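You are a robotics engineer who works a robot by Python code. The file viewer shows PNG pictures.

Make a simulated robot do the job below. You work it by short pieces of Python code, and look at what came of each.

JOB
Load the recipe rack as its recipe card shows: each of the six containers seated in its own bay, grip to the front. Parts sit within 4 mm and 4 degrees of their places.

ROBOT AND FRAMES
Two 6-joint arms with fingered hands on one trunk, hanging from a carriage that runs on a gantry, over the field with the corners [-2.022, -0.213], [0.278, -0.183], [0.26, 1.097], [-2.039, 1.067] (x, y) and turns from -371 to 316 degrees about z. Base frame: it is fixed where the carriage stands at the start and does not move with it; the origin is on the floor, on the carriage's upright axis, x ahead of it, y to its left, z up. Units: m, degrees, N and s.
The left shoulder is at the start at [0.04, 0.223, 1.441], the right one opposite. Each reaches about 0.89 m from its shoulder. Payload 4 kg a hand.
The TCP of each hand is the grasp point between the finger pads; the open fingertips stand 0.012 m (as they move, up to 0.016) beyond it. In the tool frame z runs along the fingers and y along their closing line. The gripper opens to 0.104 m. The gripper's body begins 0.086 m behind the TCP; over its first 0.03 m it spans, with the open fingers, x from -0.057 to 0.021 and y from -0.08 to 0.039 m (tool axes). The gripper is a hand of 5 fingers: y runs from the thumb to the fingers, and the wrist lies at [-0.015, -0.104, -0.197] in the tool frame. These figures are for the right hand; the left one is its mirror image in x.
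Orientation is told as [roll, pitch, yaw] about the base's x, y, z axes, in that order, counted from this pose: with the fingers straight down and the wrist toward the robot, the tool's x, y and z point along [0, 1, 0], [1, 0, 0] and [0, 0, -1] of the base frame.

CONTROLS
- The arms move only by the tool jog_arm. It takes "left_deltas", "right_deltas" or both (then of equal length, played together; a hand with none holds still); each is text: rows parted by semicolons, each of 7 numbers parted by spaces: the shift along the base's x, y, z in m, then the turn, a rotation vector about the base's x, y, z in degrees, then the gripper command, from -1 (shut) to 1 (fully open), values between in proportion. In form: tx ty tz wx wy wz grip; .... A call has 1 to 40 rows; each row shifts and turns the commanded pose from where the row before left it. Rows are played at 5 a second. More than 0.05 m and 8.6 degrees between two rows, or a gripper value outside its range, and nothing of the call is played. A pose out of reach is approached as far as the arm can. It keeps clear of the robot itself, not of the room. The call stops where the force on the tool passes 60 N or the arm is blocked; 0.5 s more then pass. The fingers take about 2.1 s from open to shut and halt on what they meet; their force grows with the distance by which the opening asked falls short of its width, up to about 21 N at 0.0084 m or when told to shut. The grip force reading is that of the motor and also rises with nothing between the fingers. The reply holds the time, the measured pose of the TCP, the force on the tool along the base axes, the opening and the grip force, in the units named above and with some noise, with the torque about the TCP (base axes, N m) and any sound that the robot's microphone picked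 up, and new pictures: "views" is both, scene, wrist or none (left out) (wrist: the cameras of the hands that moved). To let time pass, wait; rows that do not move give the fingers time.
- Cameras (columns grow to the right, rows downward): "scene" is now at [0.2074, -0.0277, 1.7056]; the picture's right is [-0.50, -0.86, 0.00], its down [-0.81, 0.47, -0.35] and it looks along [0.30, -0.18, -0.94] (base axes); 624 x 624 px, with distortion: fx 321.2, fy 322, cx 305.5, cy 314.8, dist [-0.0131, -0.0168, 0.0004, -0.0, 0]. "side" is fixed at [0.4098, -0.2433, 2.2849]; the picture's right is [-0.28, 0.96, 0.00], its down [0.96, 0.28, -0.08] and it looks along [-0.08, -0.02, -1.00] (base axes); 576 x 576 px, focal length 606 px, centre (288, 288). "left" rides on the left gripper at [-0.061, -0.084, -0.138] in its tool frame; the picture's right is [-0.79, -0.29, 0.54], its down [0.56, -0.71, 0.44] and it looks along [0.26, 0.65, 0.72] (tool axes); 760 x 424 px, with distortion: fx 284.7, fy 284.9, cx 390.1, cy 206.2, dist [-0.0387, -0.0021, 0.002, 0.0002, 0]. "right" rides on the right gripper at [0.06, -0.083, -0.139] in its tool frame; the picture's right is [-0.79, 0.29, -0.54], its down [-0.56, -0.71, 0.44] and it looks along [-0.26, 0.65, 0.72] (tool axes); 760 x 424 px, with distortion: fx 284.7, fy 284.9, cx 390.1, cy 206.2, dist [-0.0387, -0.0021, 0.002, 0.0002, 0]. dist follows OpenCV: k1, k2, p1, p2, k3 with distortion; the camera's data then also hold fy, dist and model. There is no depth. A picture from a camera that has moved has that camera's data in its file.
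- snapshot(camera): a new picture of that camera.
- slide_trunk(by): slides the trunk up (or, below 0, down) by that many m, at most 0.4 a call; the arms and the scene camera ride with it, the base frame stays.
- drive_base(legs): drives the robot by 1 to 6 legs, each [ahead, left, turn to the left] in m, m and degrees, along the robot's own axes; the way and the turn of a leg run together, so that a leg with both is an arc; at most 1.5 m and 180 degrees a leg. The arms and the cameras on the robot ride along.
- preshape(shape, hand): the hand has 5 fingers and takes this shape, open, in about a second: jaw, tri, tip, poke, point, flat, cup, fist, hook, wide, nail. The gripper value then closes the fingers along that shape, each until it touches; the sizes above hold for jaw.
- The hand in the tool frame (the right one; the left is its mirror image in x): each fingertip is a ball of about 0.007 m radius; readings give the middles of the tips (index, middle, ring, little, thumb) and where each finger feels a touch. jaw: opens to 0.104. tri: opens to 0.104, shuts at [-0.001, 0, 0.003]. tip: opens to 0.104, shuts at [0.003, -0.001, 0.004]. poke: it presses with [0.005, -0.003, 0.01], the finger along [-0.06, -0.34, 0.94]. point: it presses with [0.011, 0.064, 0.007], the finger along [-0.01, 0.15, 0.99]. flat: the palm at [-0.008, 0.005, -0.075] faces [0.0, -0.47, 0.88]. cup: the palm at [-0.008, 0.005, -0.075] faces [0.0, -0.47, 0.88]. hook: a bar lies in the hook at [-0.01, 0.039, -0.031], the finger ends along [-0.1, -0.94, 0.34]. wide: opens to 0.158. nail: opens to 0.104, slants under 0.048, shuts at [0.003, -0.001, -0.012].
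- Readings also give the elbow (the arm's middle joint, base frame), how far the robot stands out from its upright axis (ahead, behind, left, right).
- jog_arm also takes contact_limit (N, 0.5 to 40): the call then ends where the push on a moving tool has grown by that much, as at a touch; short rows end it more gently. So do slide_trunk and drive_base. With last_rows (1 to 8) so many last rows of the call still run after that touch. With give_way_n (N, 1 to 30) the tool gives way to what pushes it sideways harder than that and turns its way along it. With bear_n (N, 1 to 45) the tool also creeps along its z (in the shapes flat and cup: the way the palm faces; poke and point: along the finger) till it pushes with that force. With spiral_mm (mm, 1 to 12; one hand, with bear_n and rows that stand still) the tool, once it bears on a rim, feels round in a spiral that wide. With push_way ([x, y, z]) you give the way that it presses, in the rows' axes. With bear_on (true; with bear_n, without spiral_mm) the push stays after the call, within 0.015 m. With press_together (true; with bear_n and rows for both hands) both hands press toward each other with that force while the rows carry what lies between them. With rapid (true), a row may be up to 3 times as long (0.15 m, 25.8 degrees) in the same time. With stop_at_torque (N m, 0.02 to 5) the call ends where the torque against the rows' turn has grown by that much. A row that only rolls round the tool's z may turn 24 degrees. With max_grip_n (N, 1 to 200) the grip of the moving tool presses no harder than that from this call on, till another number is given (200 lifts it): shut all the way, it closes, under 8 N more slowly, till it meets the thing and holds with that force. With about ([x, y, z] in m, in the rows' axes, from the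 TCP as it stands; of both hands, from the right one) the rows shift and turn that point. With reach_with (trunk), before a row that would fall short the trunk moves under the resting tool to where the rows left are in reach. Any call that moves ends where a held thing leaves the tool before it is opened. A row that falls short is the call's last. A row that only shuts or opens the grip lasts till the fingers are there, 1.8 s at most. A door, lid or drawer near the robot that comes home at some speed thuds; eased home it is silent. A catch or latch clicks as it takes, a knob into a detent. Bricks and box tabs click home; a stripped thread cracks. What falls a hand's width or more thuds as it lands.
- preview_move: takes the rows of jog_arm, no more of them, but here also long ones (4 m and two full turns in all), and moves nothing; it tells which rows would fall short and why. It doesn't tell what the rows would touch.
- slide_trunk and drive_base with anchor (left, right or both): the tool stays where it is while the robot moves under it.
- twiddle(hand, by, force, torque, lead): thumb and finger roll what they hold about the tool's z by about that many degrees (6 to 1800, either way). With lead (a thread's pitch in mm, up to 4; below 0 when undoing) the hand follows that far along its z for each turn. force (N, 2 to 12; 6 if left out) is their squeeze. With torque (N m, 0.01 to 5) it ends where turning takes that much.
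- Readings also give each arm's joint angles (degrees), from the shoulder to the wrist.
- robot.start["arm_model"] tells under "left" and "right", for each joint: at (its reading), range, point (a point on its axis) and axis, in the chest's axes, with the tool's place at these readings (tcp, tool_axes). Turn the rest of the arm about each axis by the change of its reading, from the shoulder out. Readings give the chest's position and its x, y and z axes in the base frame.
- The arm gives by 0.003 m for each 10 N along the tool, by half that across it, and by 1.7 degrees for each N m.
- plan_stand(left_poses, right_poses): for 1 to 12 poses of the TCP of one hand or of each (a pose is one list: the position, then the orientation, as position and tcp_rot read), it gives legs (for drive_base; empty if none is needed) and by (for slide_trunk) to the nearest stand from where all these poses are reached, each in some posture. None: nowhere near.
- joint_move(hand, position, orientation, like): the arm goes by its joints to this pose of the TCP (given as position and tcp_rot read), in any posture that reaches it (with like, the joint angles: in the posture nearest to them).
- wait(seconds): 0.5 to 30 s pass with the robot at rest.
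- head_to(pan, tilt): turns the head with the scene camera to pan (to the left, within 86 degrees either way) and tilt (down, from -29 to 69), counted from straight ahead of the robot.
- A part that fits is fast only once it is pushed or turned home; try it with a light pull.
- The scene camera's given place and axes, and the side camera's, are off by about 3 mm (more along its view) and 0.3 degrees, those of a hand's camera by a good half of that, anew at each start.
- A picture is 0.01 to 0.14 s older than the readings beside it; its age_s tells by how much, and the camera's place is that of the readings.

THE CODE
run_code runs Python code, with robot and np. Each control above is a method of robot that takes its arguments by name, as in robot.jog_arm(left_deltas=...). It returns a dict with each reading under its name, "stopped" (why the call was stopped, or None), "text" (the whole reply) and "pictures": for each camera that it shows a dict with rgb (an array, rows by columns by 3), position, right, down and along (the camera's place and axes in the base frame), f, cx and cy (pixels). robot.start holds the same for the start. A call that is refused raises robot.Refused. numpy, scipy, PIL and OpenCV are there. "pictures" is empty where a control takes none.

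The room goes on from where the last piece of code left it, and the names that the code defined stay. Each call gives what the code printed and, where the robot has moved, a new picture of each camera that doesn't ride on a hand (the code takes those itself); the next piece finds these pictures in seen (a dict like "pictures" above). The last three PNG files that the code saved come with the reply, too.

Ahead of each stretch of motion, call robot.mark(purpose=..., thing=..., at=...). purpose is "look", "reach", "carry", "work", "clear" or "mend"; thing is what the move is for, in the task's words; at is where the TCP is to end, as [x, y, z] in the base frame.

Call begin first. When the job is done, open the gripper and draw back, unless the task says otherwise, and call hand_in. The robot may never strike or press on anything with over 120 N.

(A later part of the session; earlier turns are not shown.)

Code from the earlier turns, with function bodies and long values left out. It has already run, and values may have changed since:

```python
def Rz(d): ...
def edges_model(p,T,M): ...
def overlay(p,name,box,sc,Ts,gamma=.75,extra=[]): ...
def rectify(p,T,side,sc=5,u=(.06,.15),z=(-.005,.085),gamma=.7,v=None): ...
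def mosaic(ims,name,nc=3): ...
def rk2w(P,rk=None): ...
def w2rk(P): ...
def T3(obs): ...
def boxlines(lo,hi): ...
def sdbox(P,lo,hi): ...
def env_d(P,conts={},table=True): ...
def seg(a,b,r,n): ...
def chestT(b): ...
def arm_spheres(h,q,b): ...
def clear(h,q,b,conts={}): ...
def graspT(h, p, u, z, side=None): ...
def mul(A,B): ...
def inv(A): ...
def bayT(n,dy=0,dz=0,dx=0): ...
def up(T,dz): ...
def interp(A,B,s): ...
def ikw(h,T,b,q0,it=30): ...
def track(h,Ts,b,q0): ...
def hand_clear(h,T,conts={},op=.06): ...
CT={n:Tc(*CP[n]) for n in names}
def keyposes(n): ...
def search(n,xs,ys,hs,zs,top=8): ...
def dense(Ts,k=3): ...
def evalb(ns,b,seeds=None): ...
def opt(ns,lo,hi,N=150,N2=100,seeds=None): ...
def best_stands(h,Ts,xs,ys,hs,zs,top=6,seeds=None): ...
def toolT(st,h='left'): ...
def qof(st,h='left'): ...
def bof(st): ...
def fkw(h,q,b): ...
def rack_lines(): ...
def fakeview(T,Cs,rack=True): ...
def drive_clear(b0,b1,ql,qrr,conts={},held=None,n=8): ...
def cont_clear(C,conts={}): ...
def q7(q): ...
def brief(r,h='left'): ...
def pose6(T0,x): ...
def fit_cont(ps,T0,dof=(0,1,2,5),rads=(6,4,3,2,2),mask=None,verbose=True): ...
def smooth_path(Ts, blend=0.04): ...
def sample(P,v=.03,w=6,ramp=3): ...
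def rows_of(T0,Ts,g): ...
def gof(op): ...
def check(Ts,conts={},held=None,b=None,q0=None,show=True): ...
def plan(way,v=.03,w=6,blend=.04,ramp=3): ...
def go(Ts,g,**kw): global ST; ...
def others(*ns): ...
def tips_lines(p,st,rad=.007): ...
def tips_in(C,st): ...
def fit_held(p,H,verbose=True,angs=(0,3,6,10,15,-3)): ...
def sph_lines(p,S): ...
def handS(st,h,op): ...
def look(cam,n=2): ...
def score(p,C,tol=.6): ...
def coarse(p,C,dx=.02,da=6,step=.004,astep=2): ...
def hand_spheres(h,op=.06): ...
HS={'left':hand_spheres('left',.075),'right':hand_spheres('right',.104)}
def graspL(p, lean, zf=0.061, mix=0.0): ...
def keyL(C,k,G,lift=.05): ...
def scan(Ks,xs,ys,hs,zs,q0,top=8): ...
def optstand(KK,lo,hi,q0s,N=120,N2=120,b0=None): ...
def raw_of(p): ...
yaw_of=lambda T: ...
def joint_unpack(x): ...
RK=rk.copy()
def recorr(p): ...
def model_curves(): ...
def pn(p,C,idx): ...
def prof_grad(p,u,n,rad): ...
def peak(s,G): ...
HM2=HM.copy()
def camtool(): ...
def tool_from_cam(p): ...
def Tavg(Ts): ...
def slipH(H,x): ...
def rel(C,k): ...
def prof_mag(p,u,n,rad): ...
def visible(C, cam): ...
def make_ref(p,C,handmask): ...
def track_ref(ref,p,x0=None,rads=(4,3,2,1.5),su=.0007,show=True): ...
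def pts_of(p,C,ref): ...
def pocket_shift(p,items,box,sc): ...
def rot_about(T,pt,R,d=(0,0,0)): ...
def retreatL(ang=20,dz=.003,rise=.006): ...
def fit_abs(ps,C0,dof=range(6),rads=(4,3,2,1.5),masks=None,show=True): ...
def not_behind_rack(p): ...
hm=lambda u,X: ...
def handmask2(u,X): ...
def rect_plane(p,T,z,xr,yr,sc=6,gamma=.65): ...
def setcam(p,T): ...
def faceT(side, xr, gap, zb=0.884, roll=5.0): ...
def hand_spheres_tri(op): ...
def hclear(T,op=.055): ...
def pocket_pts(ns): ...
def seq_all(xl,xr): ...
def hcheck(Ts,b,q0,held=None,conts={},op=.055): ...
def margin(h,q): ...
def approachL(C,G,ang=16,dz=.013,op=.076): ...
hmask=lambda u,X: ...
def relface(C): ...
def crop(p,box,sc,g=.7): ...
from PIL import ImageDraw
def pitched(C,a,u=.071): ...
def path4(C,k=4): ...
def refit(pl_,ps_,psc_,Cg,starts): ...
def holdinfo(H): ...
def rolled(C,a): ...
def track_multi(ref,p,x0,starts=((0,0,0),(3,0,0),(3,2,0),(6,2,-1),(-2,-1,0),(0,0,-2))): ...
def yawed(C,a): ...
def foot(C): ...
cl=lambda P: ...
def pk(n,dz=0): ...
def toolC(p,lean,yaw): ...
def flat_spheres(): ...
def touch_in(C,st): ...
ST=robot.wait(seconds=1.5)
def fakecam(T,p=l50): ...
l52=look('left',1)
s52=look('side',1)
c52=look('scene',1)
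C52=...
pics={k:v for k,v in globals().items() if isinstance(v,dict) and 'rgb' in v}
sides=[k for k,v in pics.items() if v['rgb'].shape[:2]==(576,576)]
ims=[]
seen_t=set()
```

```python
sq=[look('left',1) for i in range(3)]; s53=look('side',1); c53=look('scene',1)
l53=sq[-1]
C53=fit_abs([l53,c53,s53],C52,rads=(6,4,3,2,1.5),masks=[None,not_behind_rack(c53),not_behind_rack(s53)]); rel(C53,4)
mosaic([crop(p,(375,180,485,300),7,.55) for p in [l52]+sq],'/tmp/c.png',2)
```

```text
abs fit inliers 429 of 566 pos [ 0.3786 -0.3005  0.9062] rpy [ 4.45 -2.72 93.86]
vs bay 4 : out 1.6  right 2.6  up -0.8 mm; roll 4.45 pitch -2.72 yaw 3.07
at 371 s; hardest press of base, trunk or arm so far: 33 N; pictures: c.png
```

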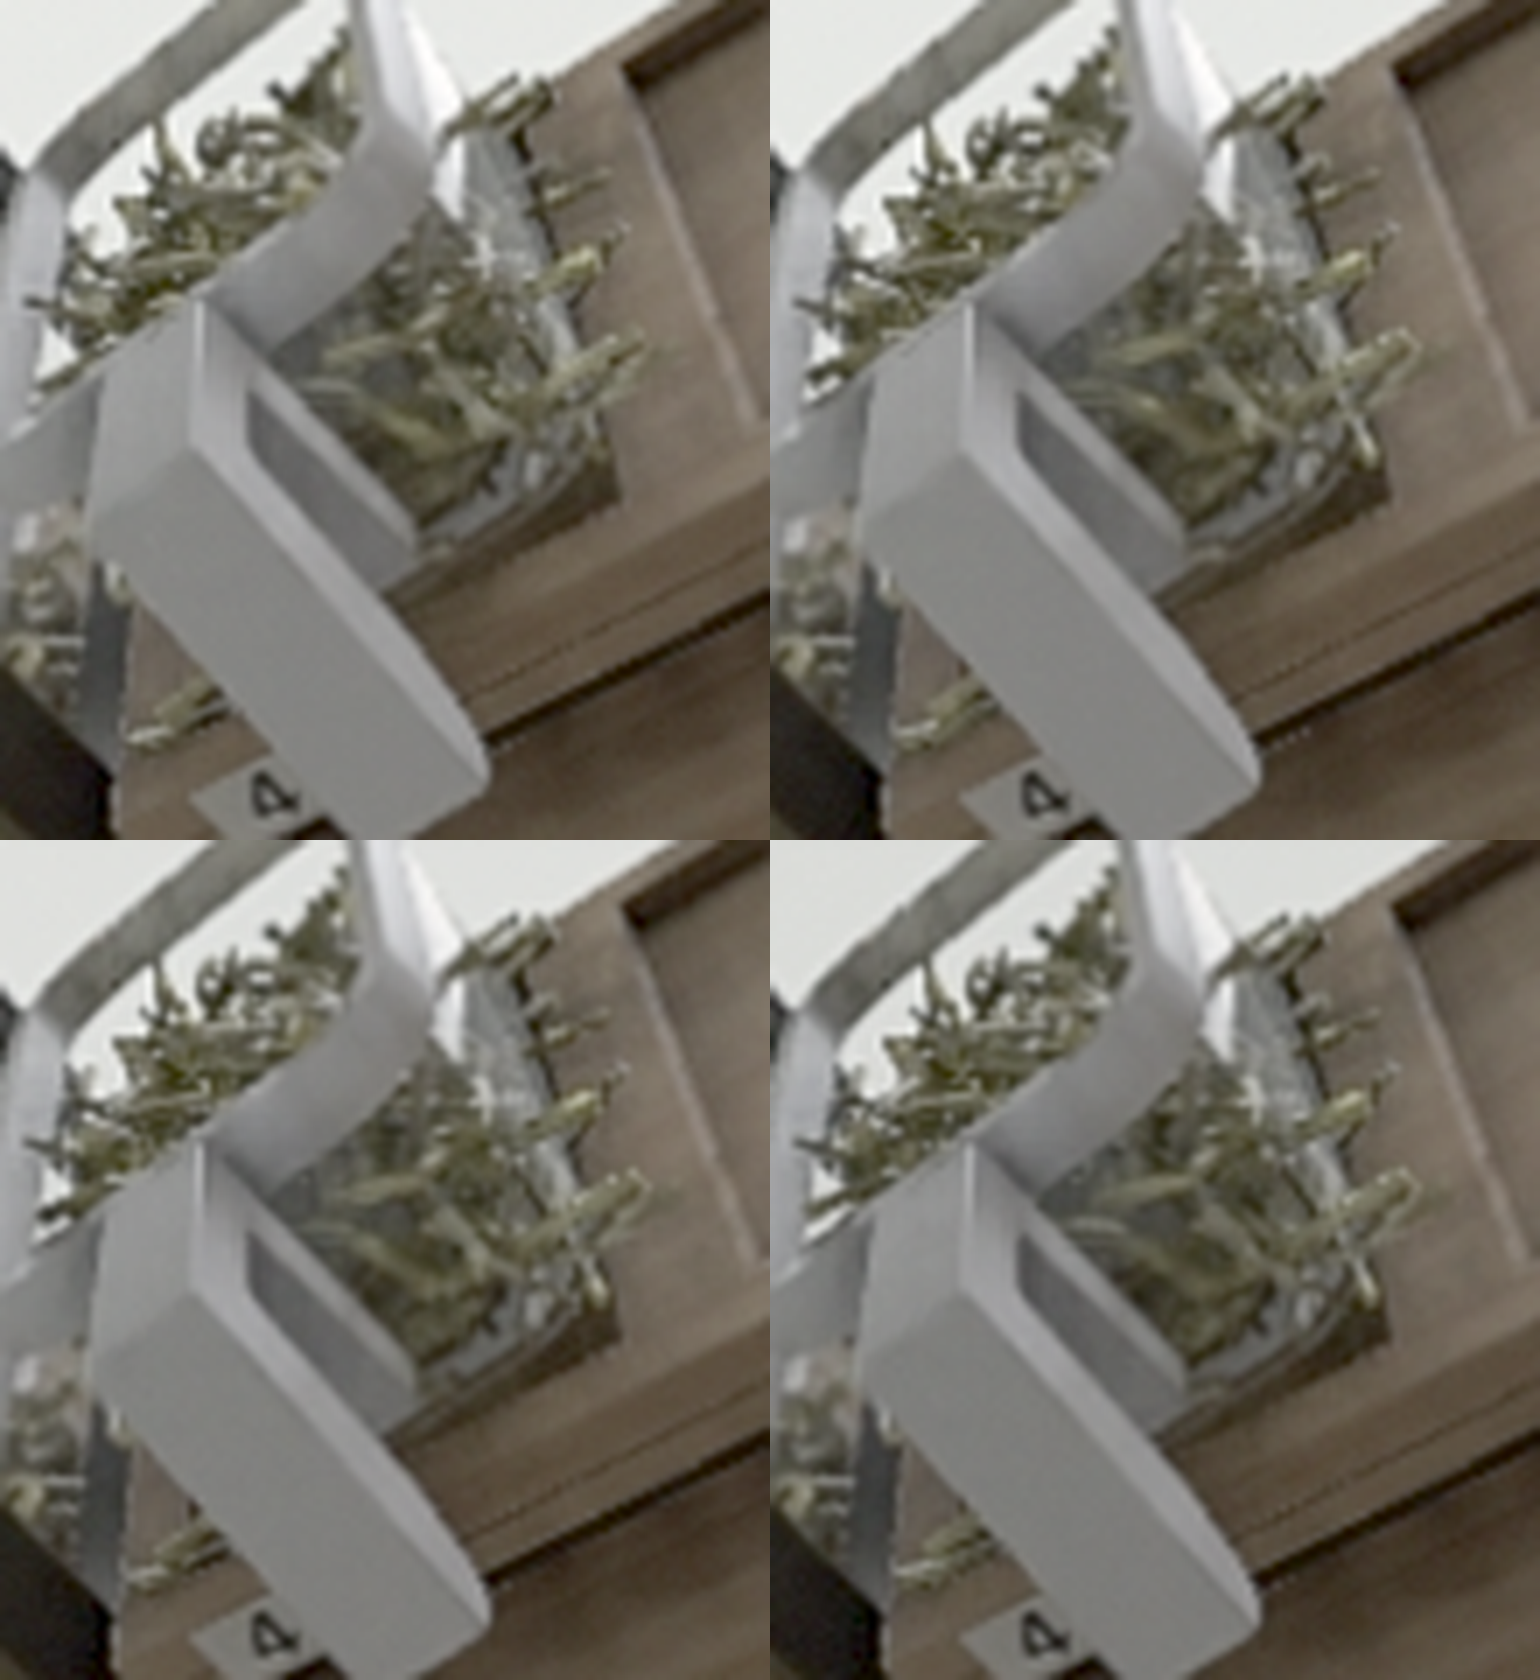

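View /tmp/c.png

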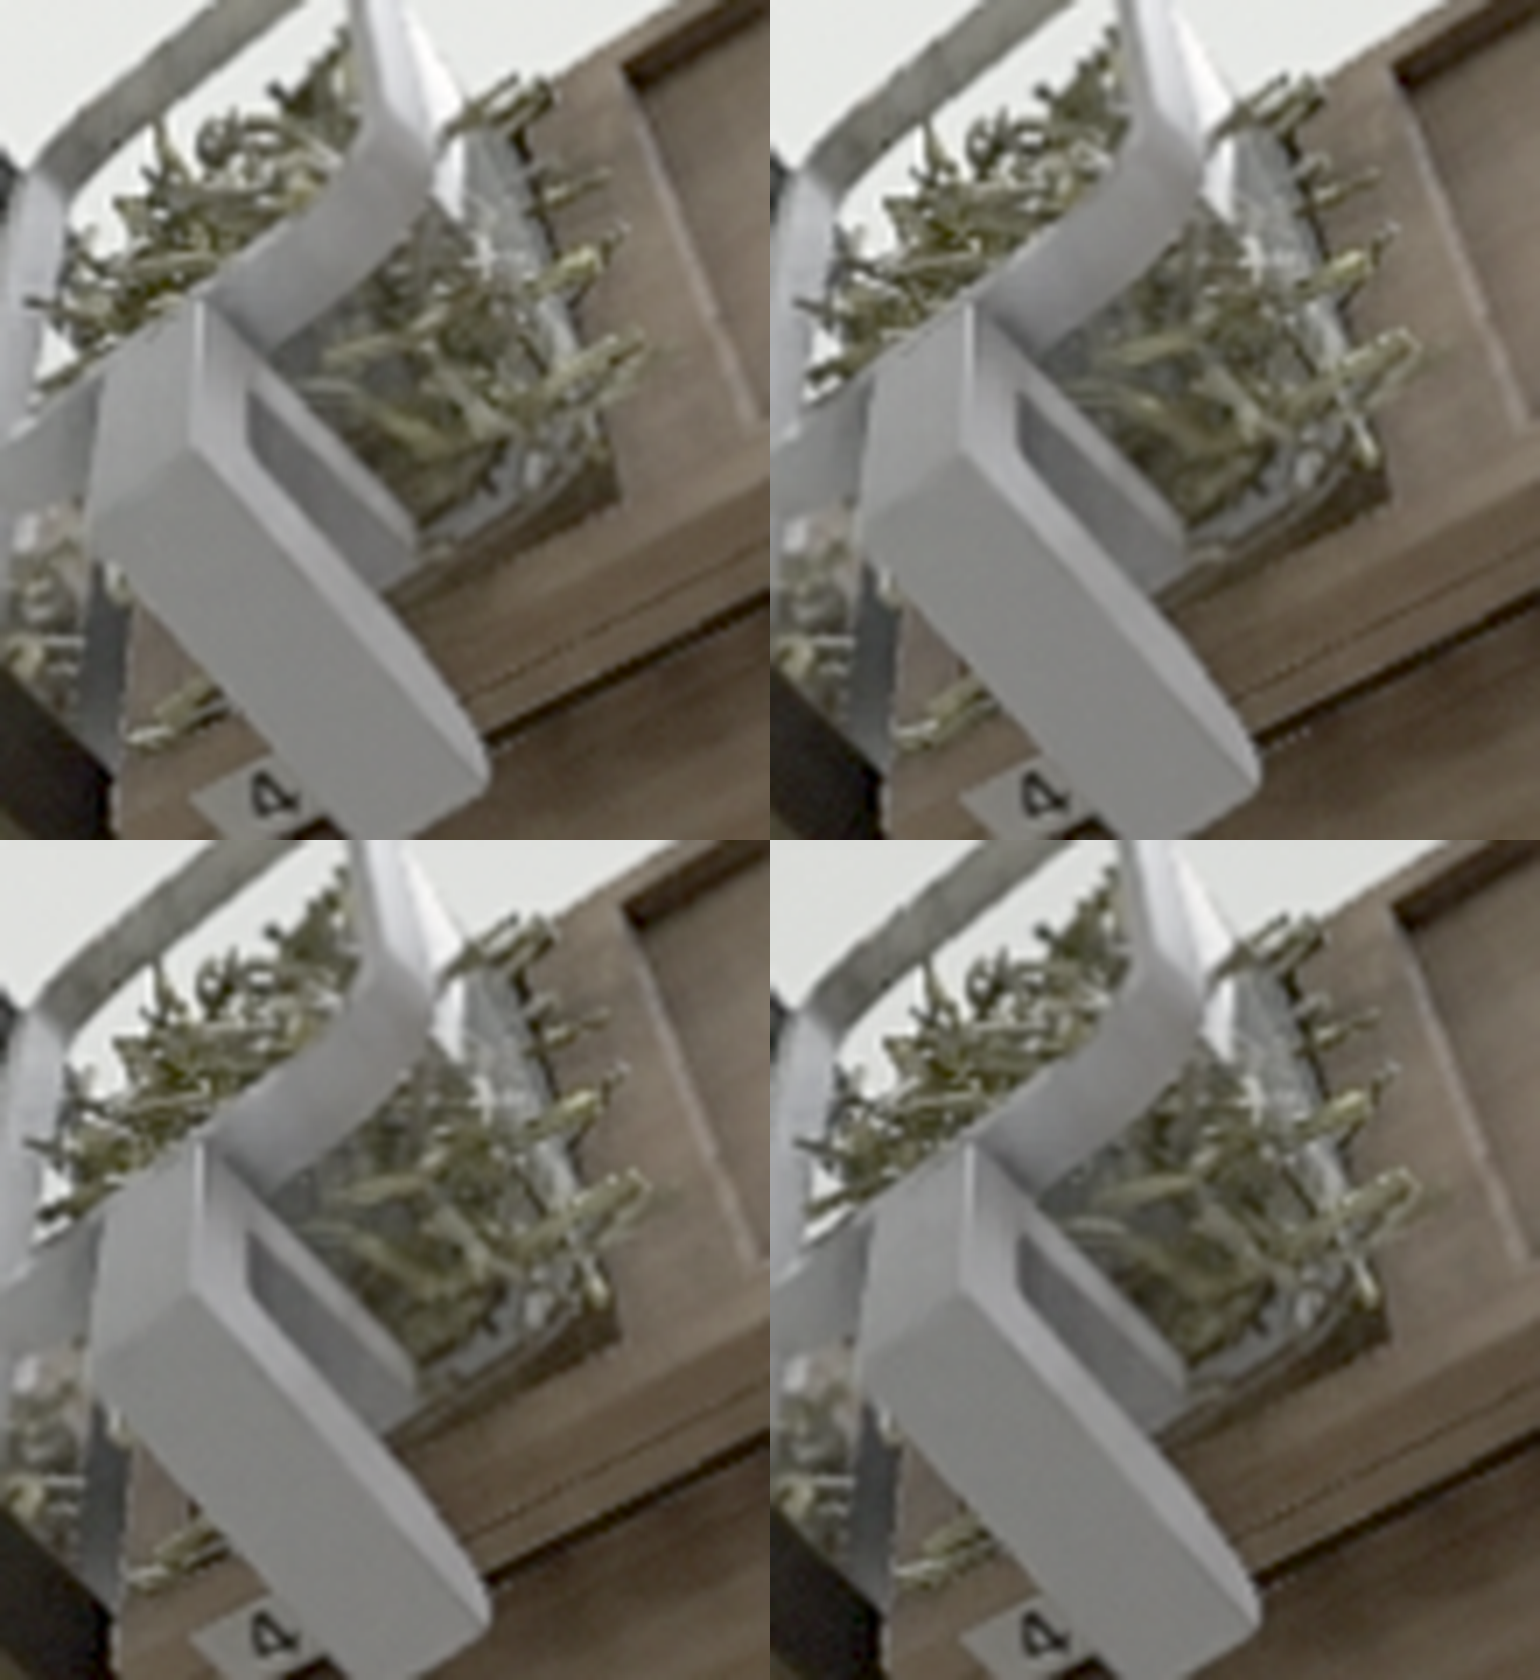

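```python
G2=graspL(21,12,.058)
B_,A_,Tg=approachL(C53,G2,ang=18,dz=.013,op=.08)
Ts=plan([B_,A_,Tg],v=.025,w=5,blend=.012,ramp=2)
HS['left']=hand_spheres_tri(.08); r_=check(Ts,{'sp':C53})
for T_,q in zip(Ts,r_[0]):
    tips=np.array([[-.0095,.045,.004],[.01,.047,.004],[0,-.047,.003]])@T_[0].T+T_[1]
    print(q.round(),{k:round(v,3) for k,v in clear('left',q,bof(ST),{'sp':C53}).items() if v<.05},(((tips-C53[1])@C53[0])*1000).round().tolist())
for k in ['l13','l15','l18','l23','l33','l42','l43','l44']: print(k,pics[k]['st']['left_fingertips'][4],pics[k]['st']['left_fingertips'][:2],pics[k]['st']['left_wrist_torque'])
for c in [bayT(4,0,.013),yawed(bayT(4,0,.013,-.02),-20),rolled(bayT(4,0,0,.018),-8)]:
    hcheck([mul(c,G2)],bof(ST),r_[0][-1],G2,others('sprouts'))
```

```text
rows 11 margin 17 maxstep 9.1 end [ 18.  30.  82.  25. -46.  -4.] {'rack': 0.012, 'table': 0.072, 'sp': -0.022}
[-19.  57. 109.   8. -22.  49.] {} [[182.0, 43.0, 124.0], [181.0, 24.0, 127.0], [260.0, 33.0, 77.0]]
[-15.  51. 107.  11. -24.  40.] {} [[169.0, 37.0, 120.0], [168.0, 17.0, 123.0], [246.0, 27.0, 70.0]]
[ -9.  45. 103.  12. -24.  31.] {'sp': 0.037} [[150.0, 27.0, 113.0], [150.0, 8.0, 116.0], [226.0, 17.0, 61.0]]
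[ -4.  40.  98.  11. -23.  26.] {'rack': 0.04, 'sp': 0.026} [[130.0, 17.0, 106.0], [131.0, -2.0, 110.0], [205.0, 8.0, 52.0]]
[  0.  36.  93.  12. -21.  20.] {'rack': 0.025, 'sp': 0.021} [[110.0, 10.0, 100.0], [111.0, -9.0, 105.0], [183.0, 1.0, 45.0]]
[  6.  33.  89.  16. -22.  13.] {'rack': 0.012, 'sp': 0.013} [[86.0, 10.0, 98.0], [87.0, -9.0, 102.0], [160.0, 1.0, 42.0]]
[ 10.  32.  87.  20. -28.   6.] {'rack': 0.014, 'sp': 0.004} [[74.0, 10.0, 88.0], [74.0, -9.0, 93.0], [151.0, 1.0, 38.0]]
[ 12.  32.  86.  23. -34.   2.] {'rack': 0.019, 'sp': -0.002} [[70.0, 10.0, 78.0], [70.0, -9.0, 83.0], [151.0, 1.0, 34.0]]
[ 15.  31.  84.  24. -40.  -1.] {'rack': 0.017, 'sp': -0.012} [[66.0, 9.0, 68.0], [66.0, -10.0, 73.0], [150.0, 0.0, 31.0]]
[ 17.  30.  83.  25. -44.  -3.] {'rack': 0.017, 'sp': -0.019} [[64.0, 9.0, 61.0], [63.0, -10.0, 66.0], [150.0, 0.0, 29.0]]
[ 18.  30.  82.  25. -46.  -4.] {'rack': 0.017, 'sp': -0.022} [[63.0, 9.0, 58.0], [62.0, -10.0, 62.0], [150.0, 0.0, 28.0]]
l13 [0.0004, -0.0369, 0.0032] [[-0.0084, 0.0355, 0.0039], [0.0102, 0.0377, 0.0043]] [0.03, -0.1, 0.02]
l15 [0.0008, -0.0369, 0.0028] [[-0.0083, 0.0339, 0.0039], [0.0102, 0.0356, 0.0045]] [0.22, 0.02, -0.01]
l18 [0.0018, -0.0357, 0.0029] [[-0.0088, 0.0333, 0.0047], [0.0101, 0.0349, 0.0041]] [0.3, 0.01, 0.01]
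l23 [0.0025, -0.0348, 0.0028] [[-0.0075, 0.0337, 0.0037], [0.0103, 0.0343, 0.0041]] [-0.01, 0.0, 0.03]
l33 [0.0081, -0.0374, 0.0031] [[-0.0097, 0.0334, 0.0044], [0.0101, 0.0368, 0.0044]] [0.06, 0.09, -0.24]
l42 [0.0075, -0.0369, 0.0033] [[-0.0078, 0.0306, 0.0039], [0.0098, 0.0352, 0.0039]] [-0.02, 0.09, -0.26]
l43 [0.0013, -0.0367, 0.0031] [[-0.008, 0.0326, 0.0035], [0.0105, 0.0339, 0.0039]] [0.23, 0.09, 0.2]
l44 [0.0013, -0.0367, 0.0031] [[-0.008, 0.0326, 0.0035], [0.0104, 0.0332, 0.0037]] [0.23, 0.03, 0.21]
rows 1 margin 34 maxstep 4.1 end [ 16.  31.  84.  26. -42.  -8.] {'rack': 0.012, 'c:rack': 0.013, 'c:table': 0.06, 'c:ginger': 0.047}
rows 1 margin 37 maxstep 39.7 end [ 21.  39.  76.  62. -46. -43.] {'rack': 0.007, 'c:rack': 0.013, 'c:table': 0.06, 'c:ginger': 0.064}
rows 1 margin 30 maxstep 8.4 end [ 16.  29.  80.  19. -37. -11.] {'rack': 0.021, 'table': 0.07, 'ginger': 0.066, 'c:rack': -0.005, 'c:table': 0.042, 'c:ginger': 0.023, 'c:empty': 0.067}
at 371 s; hardest press of base, trunk or arm so far: 33 N; pictures: none, as the robot has not moved
```

```python
sh=lambda T,C,d:(T[0],T[1]+C[0]@np.array(d))
robot.mark(purpose="mend",thing="bean sprouts container",at=list(map(float,Tg[1])))
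ST=robot.preshape(shape='tri',hand='left')
Ts=plan([B_,sh(A_,C53,[-.004,0,.002]),sh(Tg,C53,[-.002,0,.012]),sh(Tg,C53,[-.001,0,0])],v=.025,w=5,blend=.008,ramp=2)
HS['left']=hand_spheres_tri(.08); r_=check(Ts,{})
if r_[1]['rack']>.005:
    r=go(Ts,gof(.08))
    l54=look('left',1); s54=look('side',1); c54=look('scene',1)
    C54=fit_abs([l54,c54],C53,rads=(5,4,3,2,1.5),masks=[None,not_behind_rack(c54)]); rel(C54,4); print(tips_in(C54,ST)); print(tips_in(C53,ST))
    overlay(l54,'/tmp/c.png',(320,40,600,380),3.2,[C54],extra=[pk(4),pk(5)])
```

```text
rows 11 margin 17 maxstep 9.5 end [ 18.  30.  82.  25. -46.  -4.] {'rack': 0.008, 'table': 0.072}
t 375.8 stopped: None | pos [0.3742, -0.2006, 0.9584] rot [7.4, -18.5, -84.4] F [-0.3, 0.7, 1.6] M [0.02, -0.02, -0.01] open 0.0807 0.1 q [18.4, 29.6, 0.0, 81.3, 24.7, -44.9, -4.0] base [-0.1824, 0.3781, -84.8] 1.3499
    left joints allow a turn about the tool's z of: [80.0, -140.0]
   err mm [-0.4 -3.5 -0. ] deg [-0.28 -0.11  0.09]
abs fit inliers 267 of 378 pos [ 0.3793 -0.2983  0.9069] rpy [ 3.79 -3.29 94.48]
vs bay 4 : out 3.8  right 1.9  up -0.1 mm; roll 3.79 pitch -3.29 yaw 3.69
[[ 55.5   9.7  58.1]
 [ 55.9  -9.7  60.9]
 [128.7 -15.   98.2]
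 [135.2 -29.3 105.2]
 [144.    0.1  25.3]]
[[ 57.   10.2  59.1]
 [ 57.6  -9.2  62.1]
 [130.2 -13.2 100.1]
 [136.8 -27.4 107.4]
 [146.    1.2  27.2]]
at 378 s; hardest press of base, trunk or arm so far: 33 N; pictures: scene, side, c.png
```

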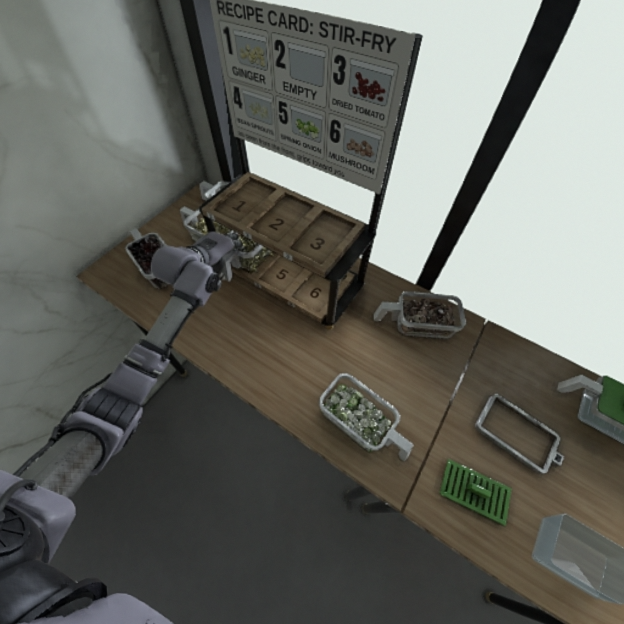

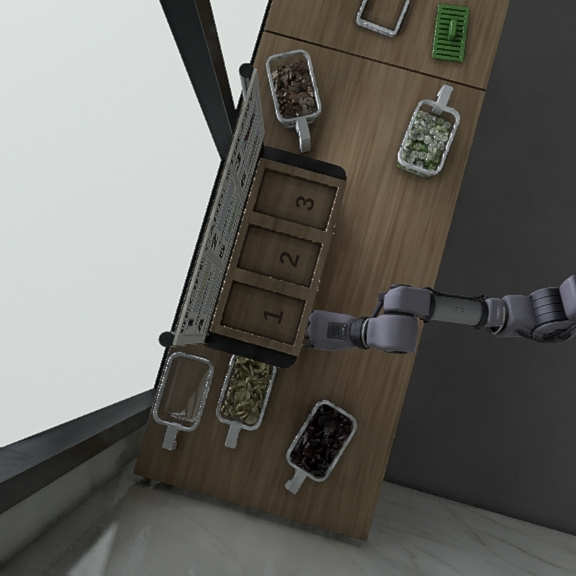

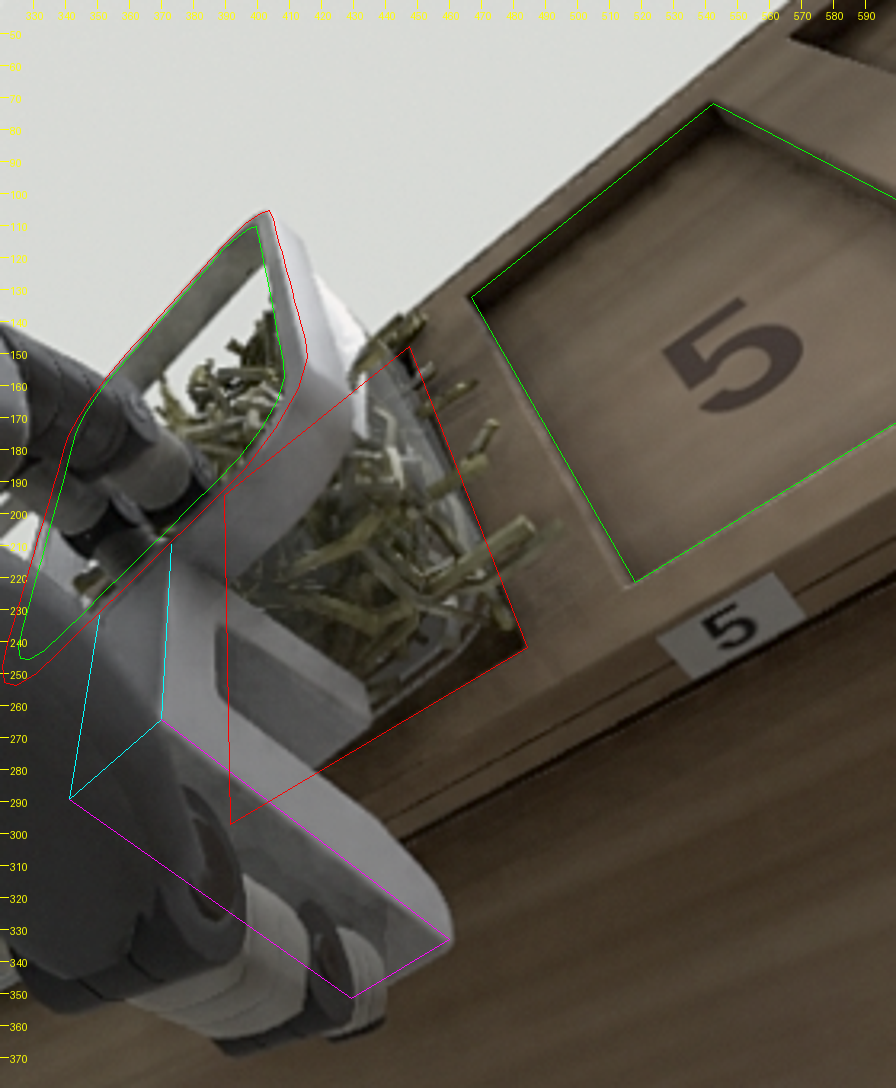

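```python
T=sh(toolT(ST),C54,[.004,0,-.001])
r=go([T]*6,[gof(.08)]+[-1]*5)
if ST['left_grip_force']<18: r=go([toolT(ST)]*4,-1)
l55=look('left',1)
C55=fit_abs([l55],C54,rads=(5,4,3,2,1.5),masks=None); rel(C55,4)
C55=interp(C55,C54,.0); ref=make_ref(l55,C55,HM2); H1=ref['H']; holdinfo(H1); print(tips_in(C55,ST),len(ref['idx']))
Cs=[up(C55,.006),bayT(4,0.002,.014)]
Ts=plan([mul(c,H1) for c in Cs],v=.006,w=2,blend=.003,ramp=1)
r_=hcheck(Ts,bof(ST),qof(ST),H1,others('sprouts'))
if r_[1]['rack']>.004 and ST['left_grip_force']>18:
    r=go(Ts+[Ts[-1]]*3,-1)
    for i in range(3): ST=robot.wait(seconds=.5); print(ST['left_contact_force'],ST['left_wrist_torque'],ST['left_fingertips'][4])
    l56=look('left',1)
    C56,x56,qf=track_multi(ref,l56,np.zeros(6)); rel(C56,4); H2=slipH(H1,x56); holdinfo(H2); print(tips_in(C56,ST))
    overlay(l56,'/tmp/c.png',(320,40,600,380),3.2,[C56],extra=[pk(4),pk(5)])
```

```text
t 384.6 stopped: None | pos [0.3731, -0.1948, 0.9558] rot [7.3, -18.4, -84.5] F [0.0, 0.1, 0.8] M [0.14, 0.01, 0.0] open 0.0611 13.3 q [17.5, 29.9, 0.0, 82.1, 24.8, -45.0, -3.4] base [-0.1824, 0.3781, -84.8] 1.3499
    left_mean force: [-0.62, -0.09, 0.71]
    left_touch: [[-0.0101, 0.0382, -0.0146], [0.0098, 0.0349, 0.0028], -, -, [-0.0003, -0.0315, 0.0065]]
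    right_mean force: [0.11, 0.1, 0.1]
    left joints allow a turn about the tool's z of: [80.0, -140.0]
   err mm [-0.7  1.8 -1.8] deg [ 0.09  0.1  -0.13]
t 385.9 stopped: None | pos [0.3731, -0.1946, 0.9556] rot [7.2, -18.2, -84.2] F [-1.0, -0.5, 0.2] M [0.16, 0.02, 0.02] open 0.0555 20.8 q [17.6, 29.9, 0.0, 82.1, 24.7, -45.1, -3.4] base [-0.1824, 0.3781, -84.8] 1.3499
    left_mean force: [-0.87, -0.22, 0.07]
    left_touch: [[-0.0094, 0.0332, 0.0029], [0.01, 0.0358, 0.0032], -, -, [0.0014, -0.0309, 0.0049]]
    right_mean force: [0.01, -0.02, 0.24]
    left joints allow a turn about the tool's z of: [80.0, -140.0]
   err mm [ 0.   0.2 -0.2] deg [0.19 0.11 0.27]
abs fit inliers 165 of 248 pos [ 0.3787 -0.3008  0.9073] rpy [ 3.81 -0.73 94.14]
vs bay 4 : out 1.3  right 2.4  up 0.3 mm; roll 3.81 pitch -0.73 yaw 3.35
p 19.0 yaw -0.3 lean 10.6 [0.1057 0.0012 0.0473]
[[ 69.1   9.1  54.4]
 [ 69.3  -9.6  58. ]
 [133.2 -12.3 110.9]
 [138.4 -26.8 117. ]
 [138.8   0.1  32.8]] 211
rows 5 margin 36 maxstep 1.7 end [ 17.  31.  84.  27. -45.  -8.] {'rack': 0.01, 'table': 0.076, 'c:rack': -0.001, 'c:table': 0.046, 'c:ginger': 0.046}
t 389.3 stopped: None | pos [0.3797, -0.1951, 0.9683] rot [11.3, -19.2, -89.0] F [0.1, 0.1, -2.9] M [0.29, 0.02, 0.13] open 0.0537 20.9 q [17.2, 31.4, 0.0, 83.6, 26.7, -44.5, -8.3] base [-0.1824, 0.3781, -84.8] 1.3499
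    left_mean force: [-0.08, 0.08, -2.35]
    left_touch: [[-0.0088, 0.0333, 0.0031], [0.0098, 0.035, 0.0031], -, -, [-0.0004, -0.0302, 0.0053]]
    right_mean force: [-0.05, -0.01, 0.15]
    left joints allow a turn about the tool's z of: [90.0, -160.0]
   err mm [ 1.2 -0.7 -0. ] deg [-0.15 -0.06 -0.03]
[-0.1, 0.1, -1.8] [0.26, 0.04, 0.14] [0.0006, -0.0347, 0.0033]
[-0.8, 0.1, -3.0] [0.25, 0.03, 0.2] [0.0006, -0.0347, 0.0033]
[0.2, 0.6, -2.9] [0.27, 0.04, 0.13] [0.0006, -0.0347, 0.0033]
track: inliers 194 of 211 slip mm [ 0.2  0.1 -0.9] deg [-1.79  1.04  1.69]
vs bay 4 : out -0.2  right -6.4  up 15.0 mm; roll -1.90 pitch 1.18 yaw 1.75
p 18.0 yaw 0.8 lean 8.9 [0.1055 0.001  0.0482]
[[ 69.5   9.8  55.1]
 [ 69.1  -8.6  57.9]
 [131.7 -14.8 113.3]
 [135.8 -29.7 118.2]
 [138.5  -0.2  34.9]]
at 393 s; hardest press of base, trunk or arm so far: 33 N; pictures: scene, side, c.png
```

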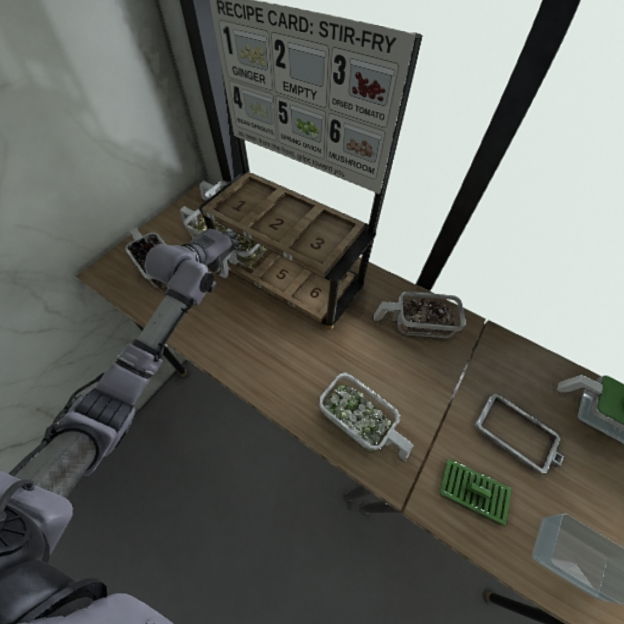

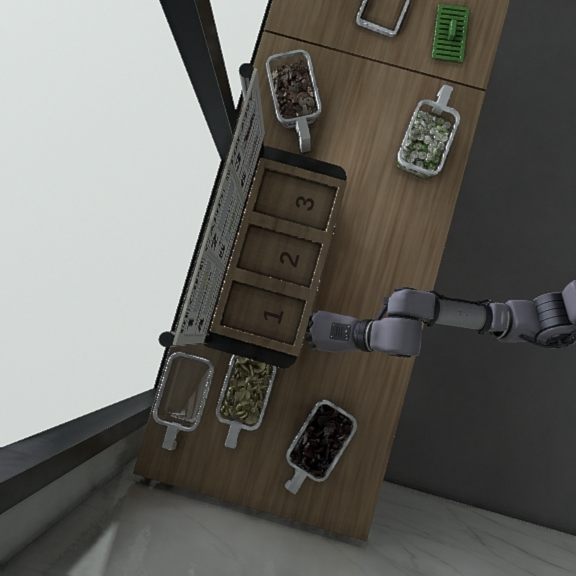

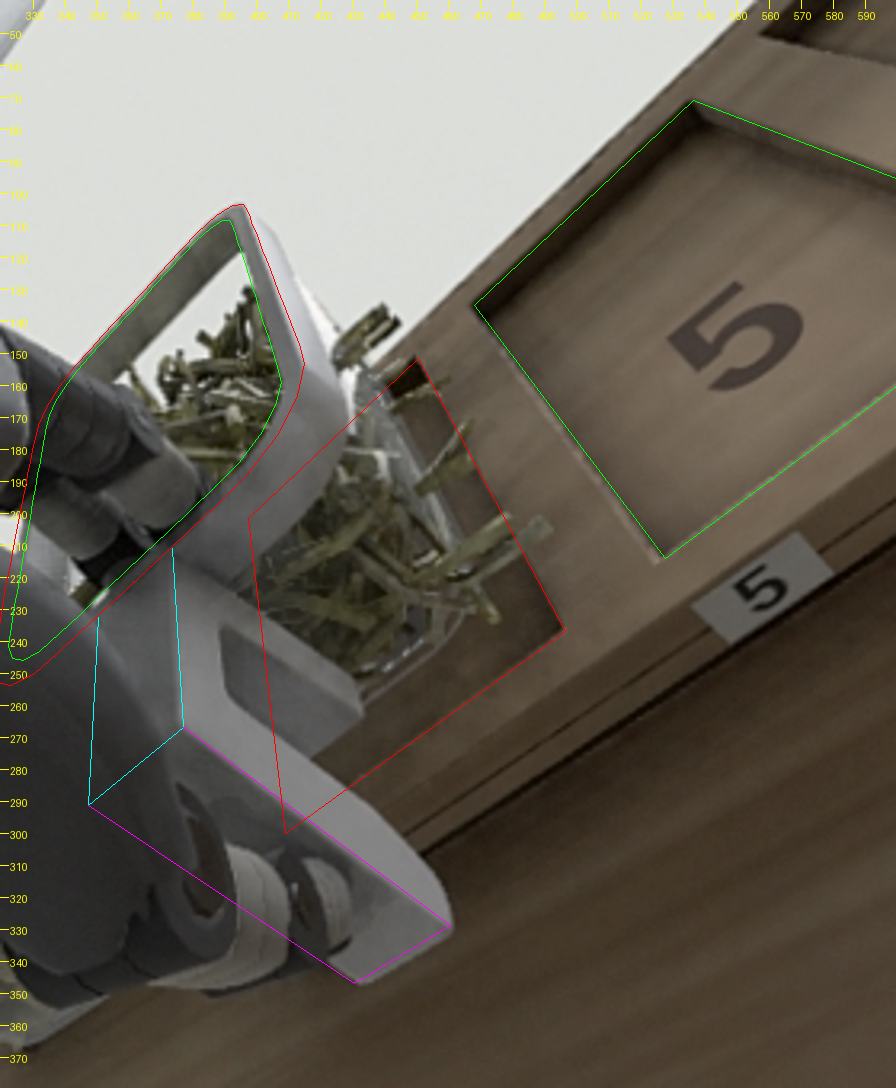

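```python
def yawT(a,dy=.045,dz=.016):
    C=bayT(4,dy,dz); return rot_about(C,C[0]@[.10,0,0]+C[1],Rz(a),Rz(RK[2])@[.0006*a,0,0])
K=[mul(yawT(a),H2) for a in (-10,-20,-30)]
r_=hcheck(dense([toolT(ST)]+K,3),bof(ST),qof(ST),H2,others('sprouts'))
def Mread(n=2):
    global ST
    Ms=[ST['left_wrist_torque']]
    for i in range(n): ST=robot.wait(seconds=.5); Ms.append(ST['left_wrist_torque'])
    return np.mean(Ms,0).round(3)
if r_ and r_[1]['rack']>.006 and r_[1]['c:rack']>.006:
    for a in (-10,-20):
        Ts=plan([mul(yawT(a),H2)],v=.02,w=4,ramp=1); go(Ts,-1); print(a,Mread(1))
    for a in (-10,0):
        Ts=plan([mul(yawT(a),H2)],v=.02,w=4,ramp=1); go(Ts,-1); print(a,Mread(1))
    l57=look('left',1)
    C57,x57,qf=track_multi(ref,l57,x56); rel(C57,4); H2=slipH(H1,x57); holdinfo(H2); print(tips_in(C57,ST))
    overlay(l57,'/tmp/c.png',(320,40,600,380),3.2,[C57],extra=[pk(4),pk(5)])
```

```text
rows 10 margin 35 maxstep 7.5 end [ 15.  46.  82.  78. -54. -51.] {'rack': 0.009, 'c:rack': 0.013, 'c:table': 0.06, 'c:ginger': 0.04}
t 398.2 stopped: None | pos [0.3716, -0.1518, 0.971] rot [9.7, -18.3, -100.4] F [0.2, 0.0, -2.0] M [0.23, -0.03, 0.2] open 0.0524 20.6 q [8.4, 42.5, 0.0, 91.4, 49.2, -43.6, -18.7] base [-0.1824, 0.3781, -84.8] 1.3499
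    left_touch: [[-0.009, 0.0331, 0.0027], [0.0098, 0.0332, 0.003], -, -, [0.0007, -0.0311, 0.0043]]
    left joints allow a turn about the tool's z of: [130.0, -200.0]
   err mm [-1.4 -0.2 -0.2] deg [-0.34 -0.29 -0.26]
-10 [ 0.245 -0.01   0.195]
t 400.6 stopped: None | pos [0.3685, -0.1522, 0.9717] rot [9.5, -18.2, -110.1] F [0.5, -0.1, -2.6] M [0.26, -0.01, 0.26] open 0.0522 20.6 q [11.0, 45.2, 0.0, 87.9, 65.0, -46.7, -35.1] base [-0.1824, 0.3781, -84.8] 1.3499
    left_touch: [[-0.0084, 0.0326, 0.0027], [0.0103, 0.032, 0.0031], -, -, [-0.0014, -0.0312, 0.0047]]
    left joints allow a turn about the tool's z of: [100.0, -210.0]
   err mm [ 0.5 -0.5  0.5] deg [-0.22 -0.08 -0.02]
-20 [ 0.26  -0.035  0.235]
t 402.8 stopped: None | pos [0.3725, -0.1518, 0.9723] rot [9.3, -17.9, -100.0] F [0.5, 0.7, -2.1] M [0.26, -0.02, 0.21] open 0.0521 21.1 q [8.8, 42.5, 0.0, 91.3, 48.9, -44.4, -18.2] base [-0.1824, 0.3781, -84.8] 1.3499
    left_touch: [[-0.0088, 0.0329, 0.0031], [0.0097, 0.0316, 0.0034], -, -, [-0.0018, -0.0306, 0.0049]]
    left joints allow a turn about the tool's z of: [120.0, -200.0]
   err mm [-0.5 -0.2  1.1] deg [0.12 0.01 0.02]
-10 [ 0.265 -0.005  0.21 ]
t 405.4 stopped: None | pos [0.3791, -0.1502, 0.969] rot [9.5, -17.8, -89.9] F [-0.2, -0.2, -2.6] M [0.24, 0.03, 0.17] open 0.052 21.3 q [8.2, 38.6, 0.0, 92.5, 32.1, -45.1, -3.0] base [-0.1824, 0.3781, -84.8] 1.3499
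    left_touch: [[-0.0095, 0.0322, 0.0029], [0.0102, 0.0314, 0.0027], -, -, [-0.0006, -0.0307, 0.0048]]
    left joints allow a turn about the tool's z of: [130.0, -190.0]
   err mm [ 1.   1.4 -2.2] deg [ 0.22 -0.15  0.18]
0 [0.235 0.03  0.15 ]
track: inliers 194 of 211 slip mm [ 0.7  0.8 -2.5] deg [-3.25  3.8   4.21]
vs bay 4 : out 45.0  right -6.3  up 19.1 mm; roll -1.66 pitch 2.34 yaw 2.66
p 15.3 yaw 2.9 lean 7.5 [0.1048 0.0003 0.0497]
[[ 70.1  10.9  51.4]
 [ 69.9  -8.1  54.2]
 [126.9 -18.7 112.2]
 [130.2 -33.9 116.9]
 [138.5  -2.1  33.9]]
at 407 s; hardest press of base, trunk or arm so far: 33 N; pictures: scene, side, c.png
```

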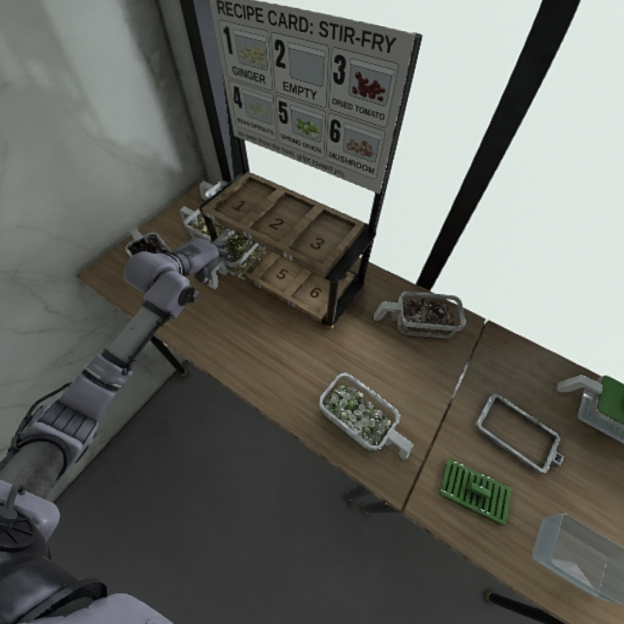

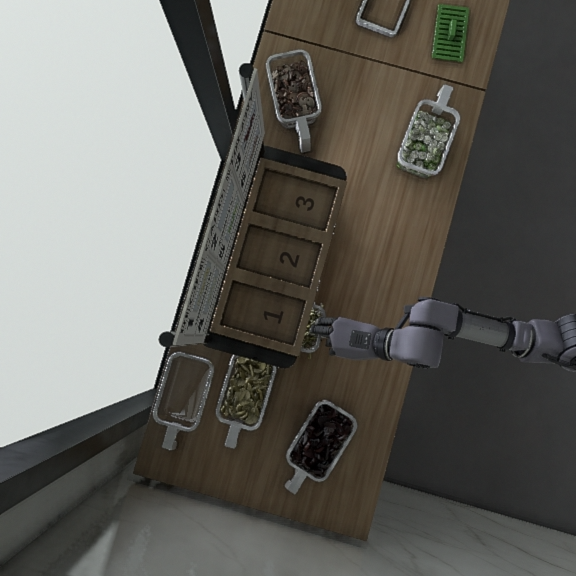

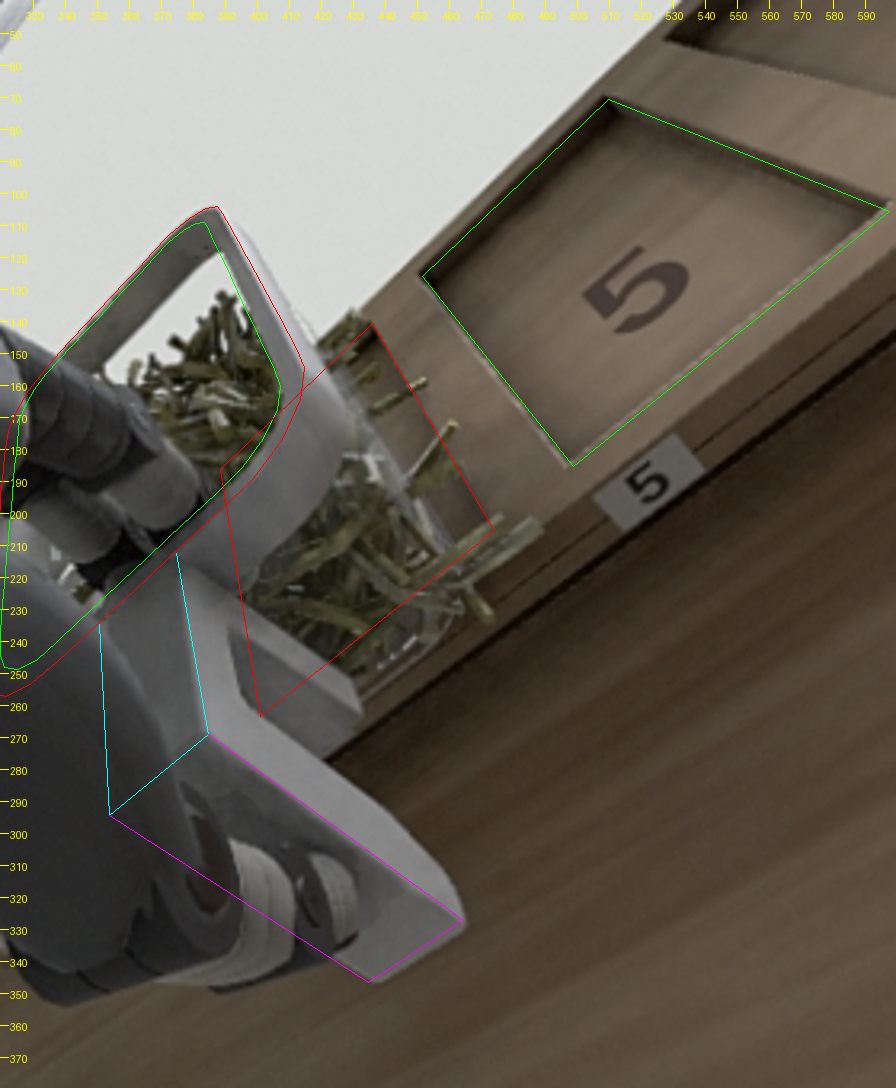

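```python
pics={k:v for k,v in globals().items() if isinstance(v,dict) and 'rgb' in v}
ims=[]
for k in ['l14','l15','l18','l31','l33','l40','l42','l43','l44','l56','l57']:
    im=crop(pics[k],(345,90,515,270),3.6,.6); ImageDraw.Draw(im).text((5,5),k,fill='red'); ims.append(im)
mosaic(ims,'/tmp/b.png',4)
```

```text
at 407 s; hardest press of base, trunk or arm so far: 33 N; pictures: none, as the robot has not moved
```

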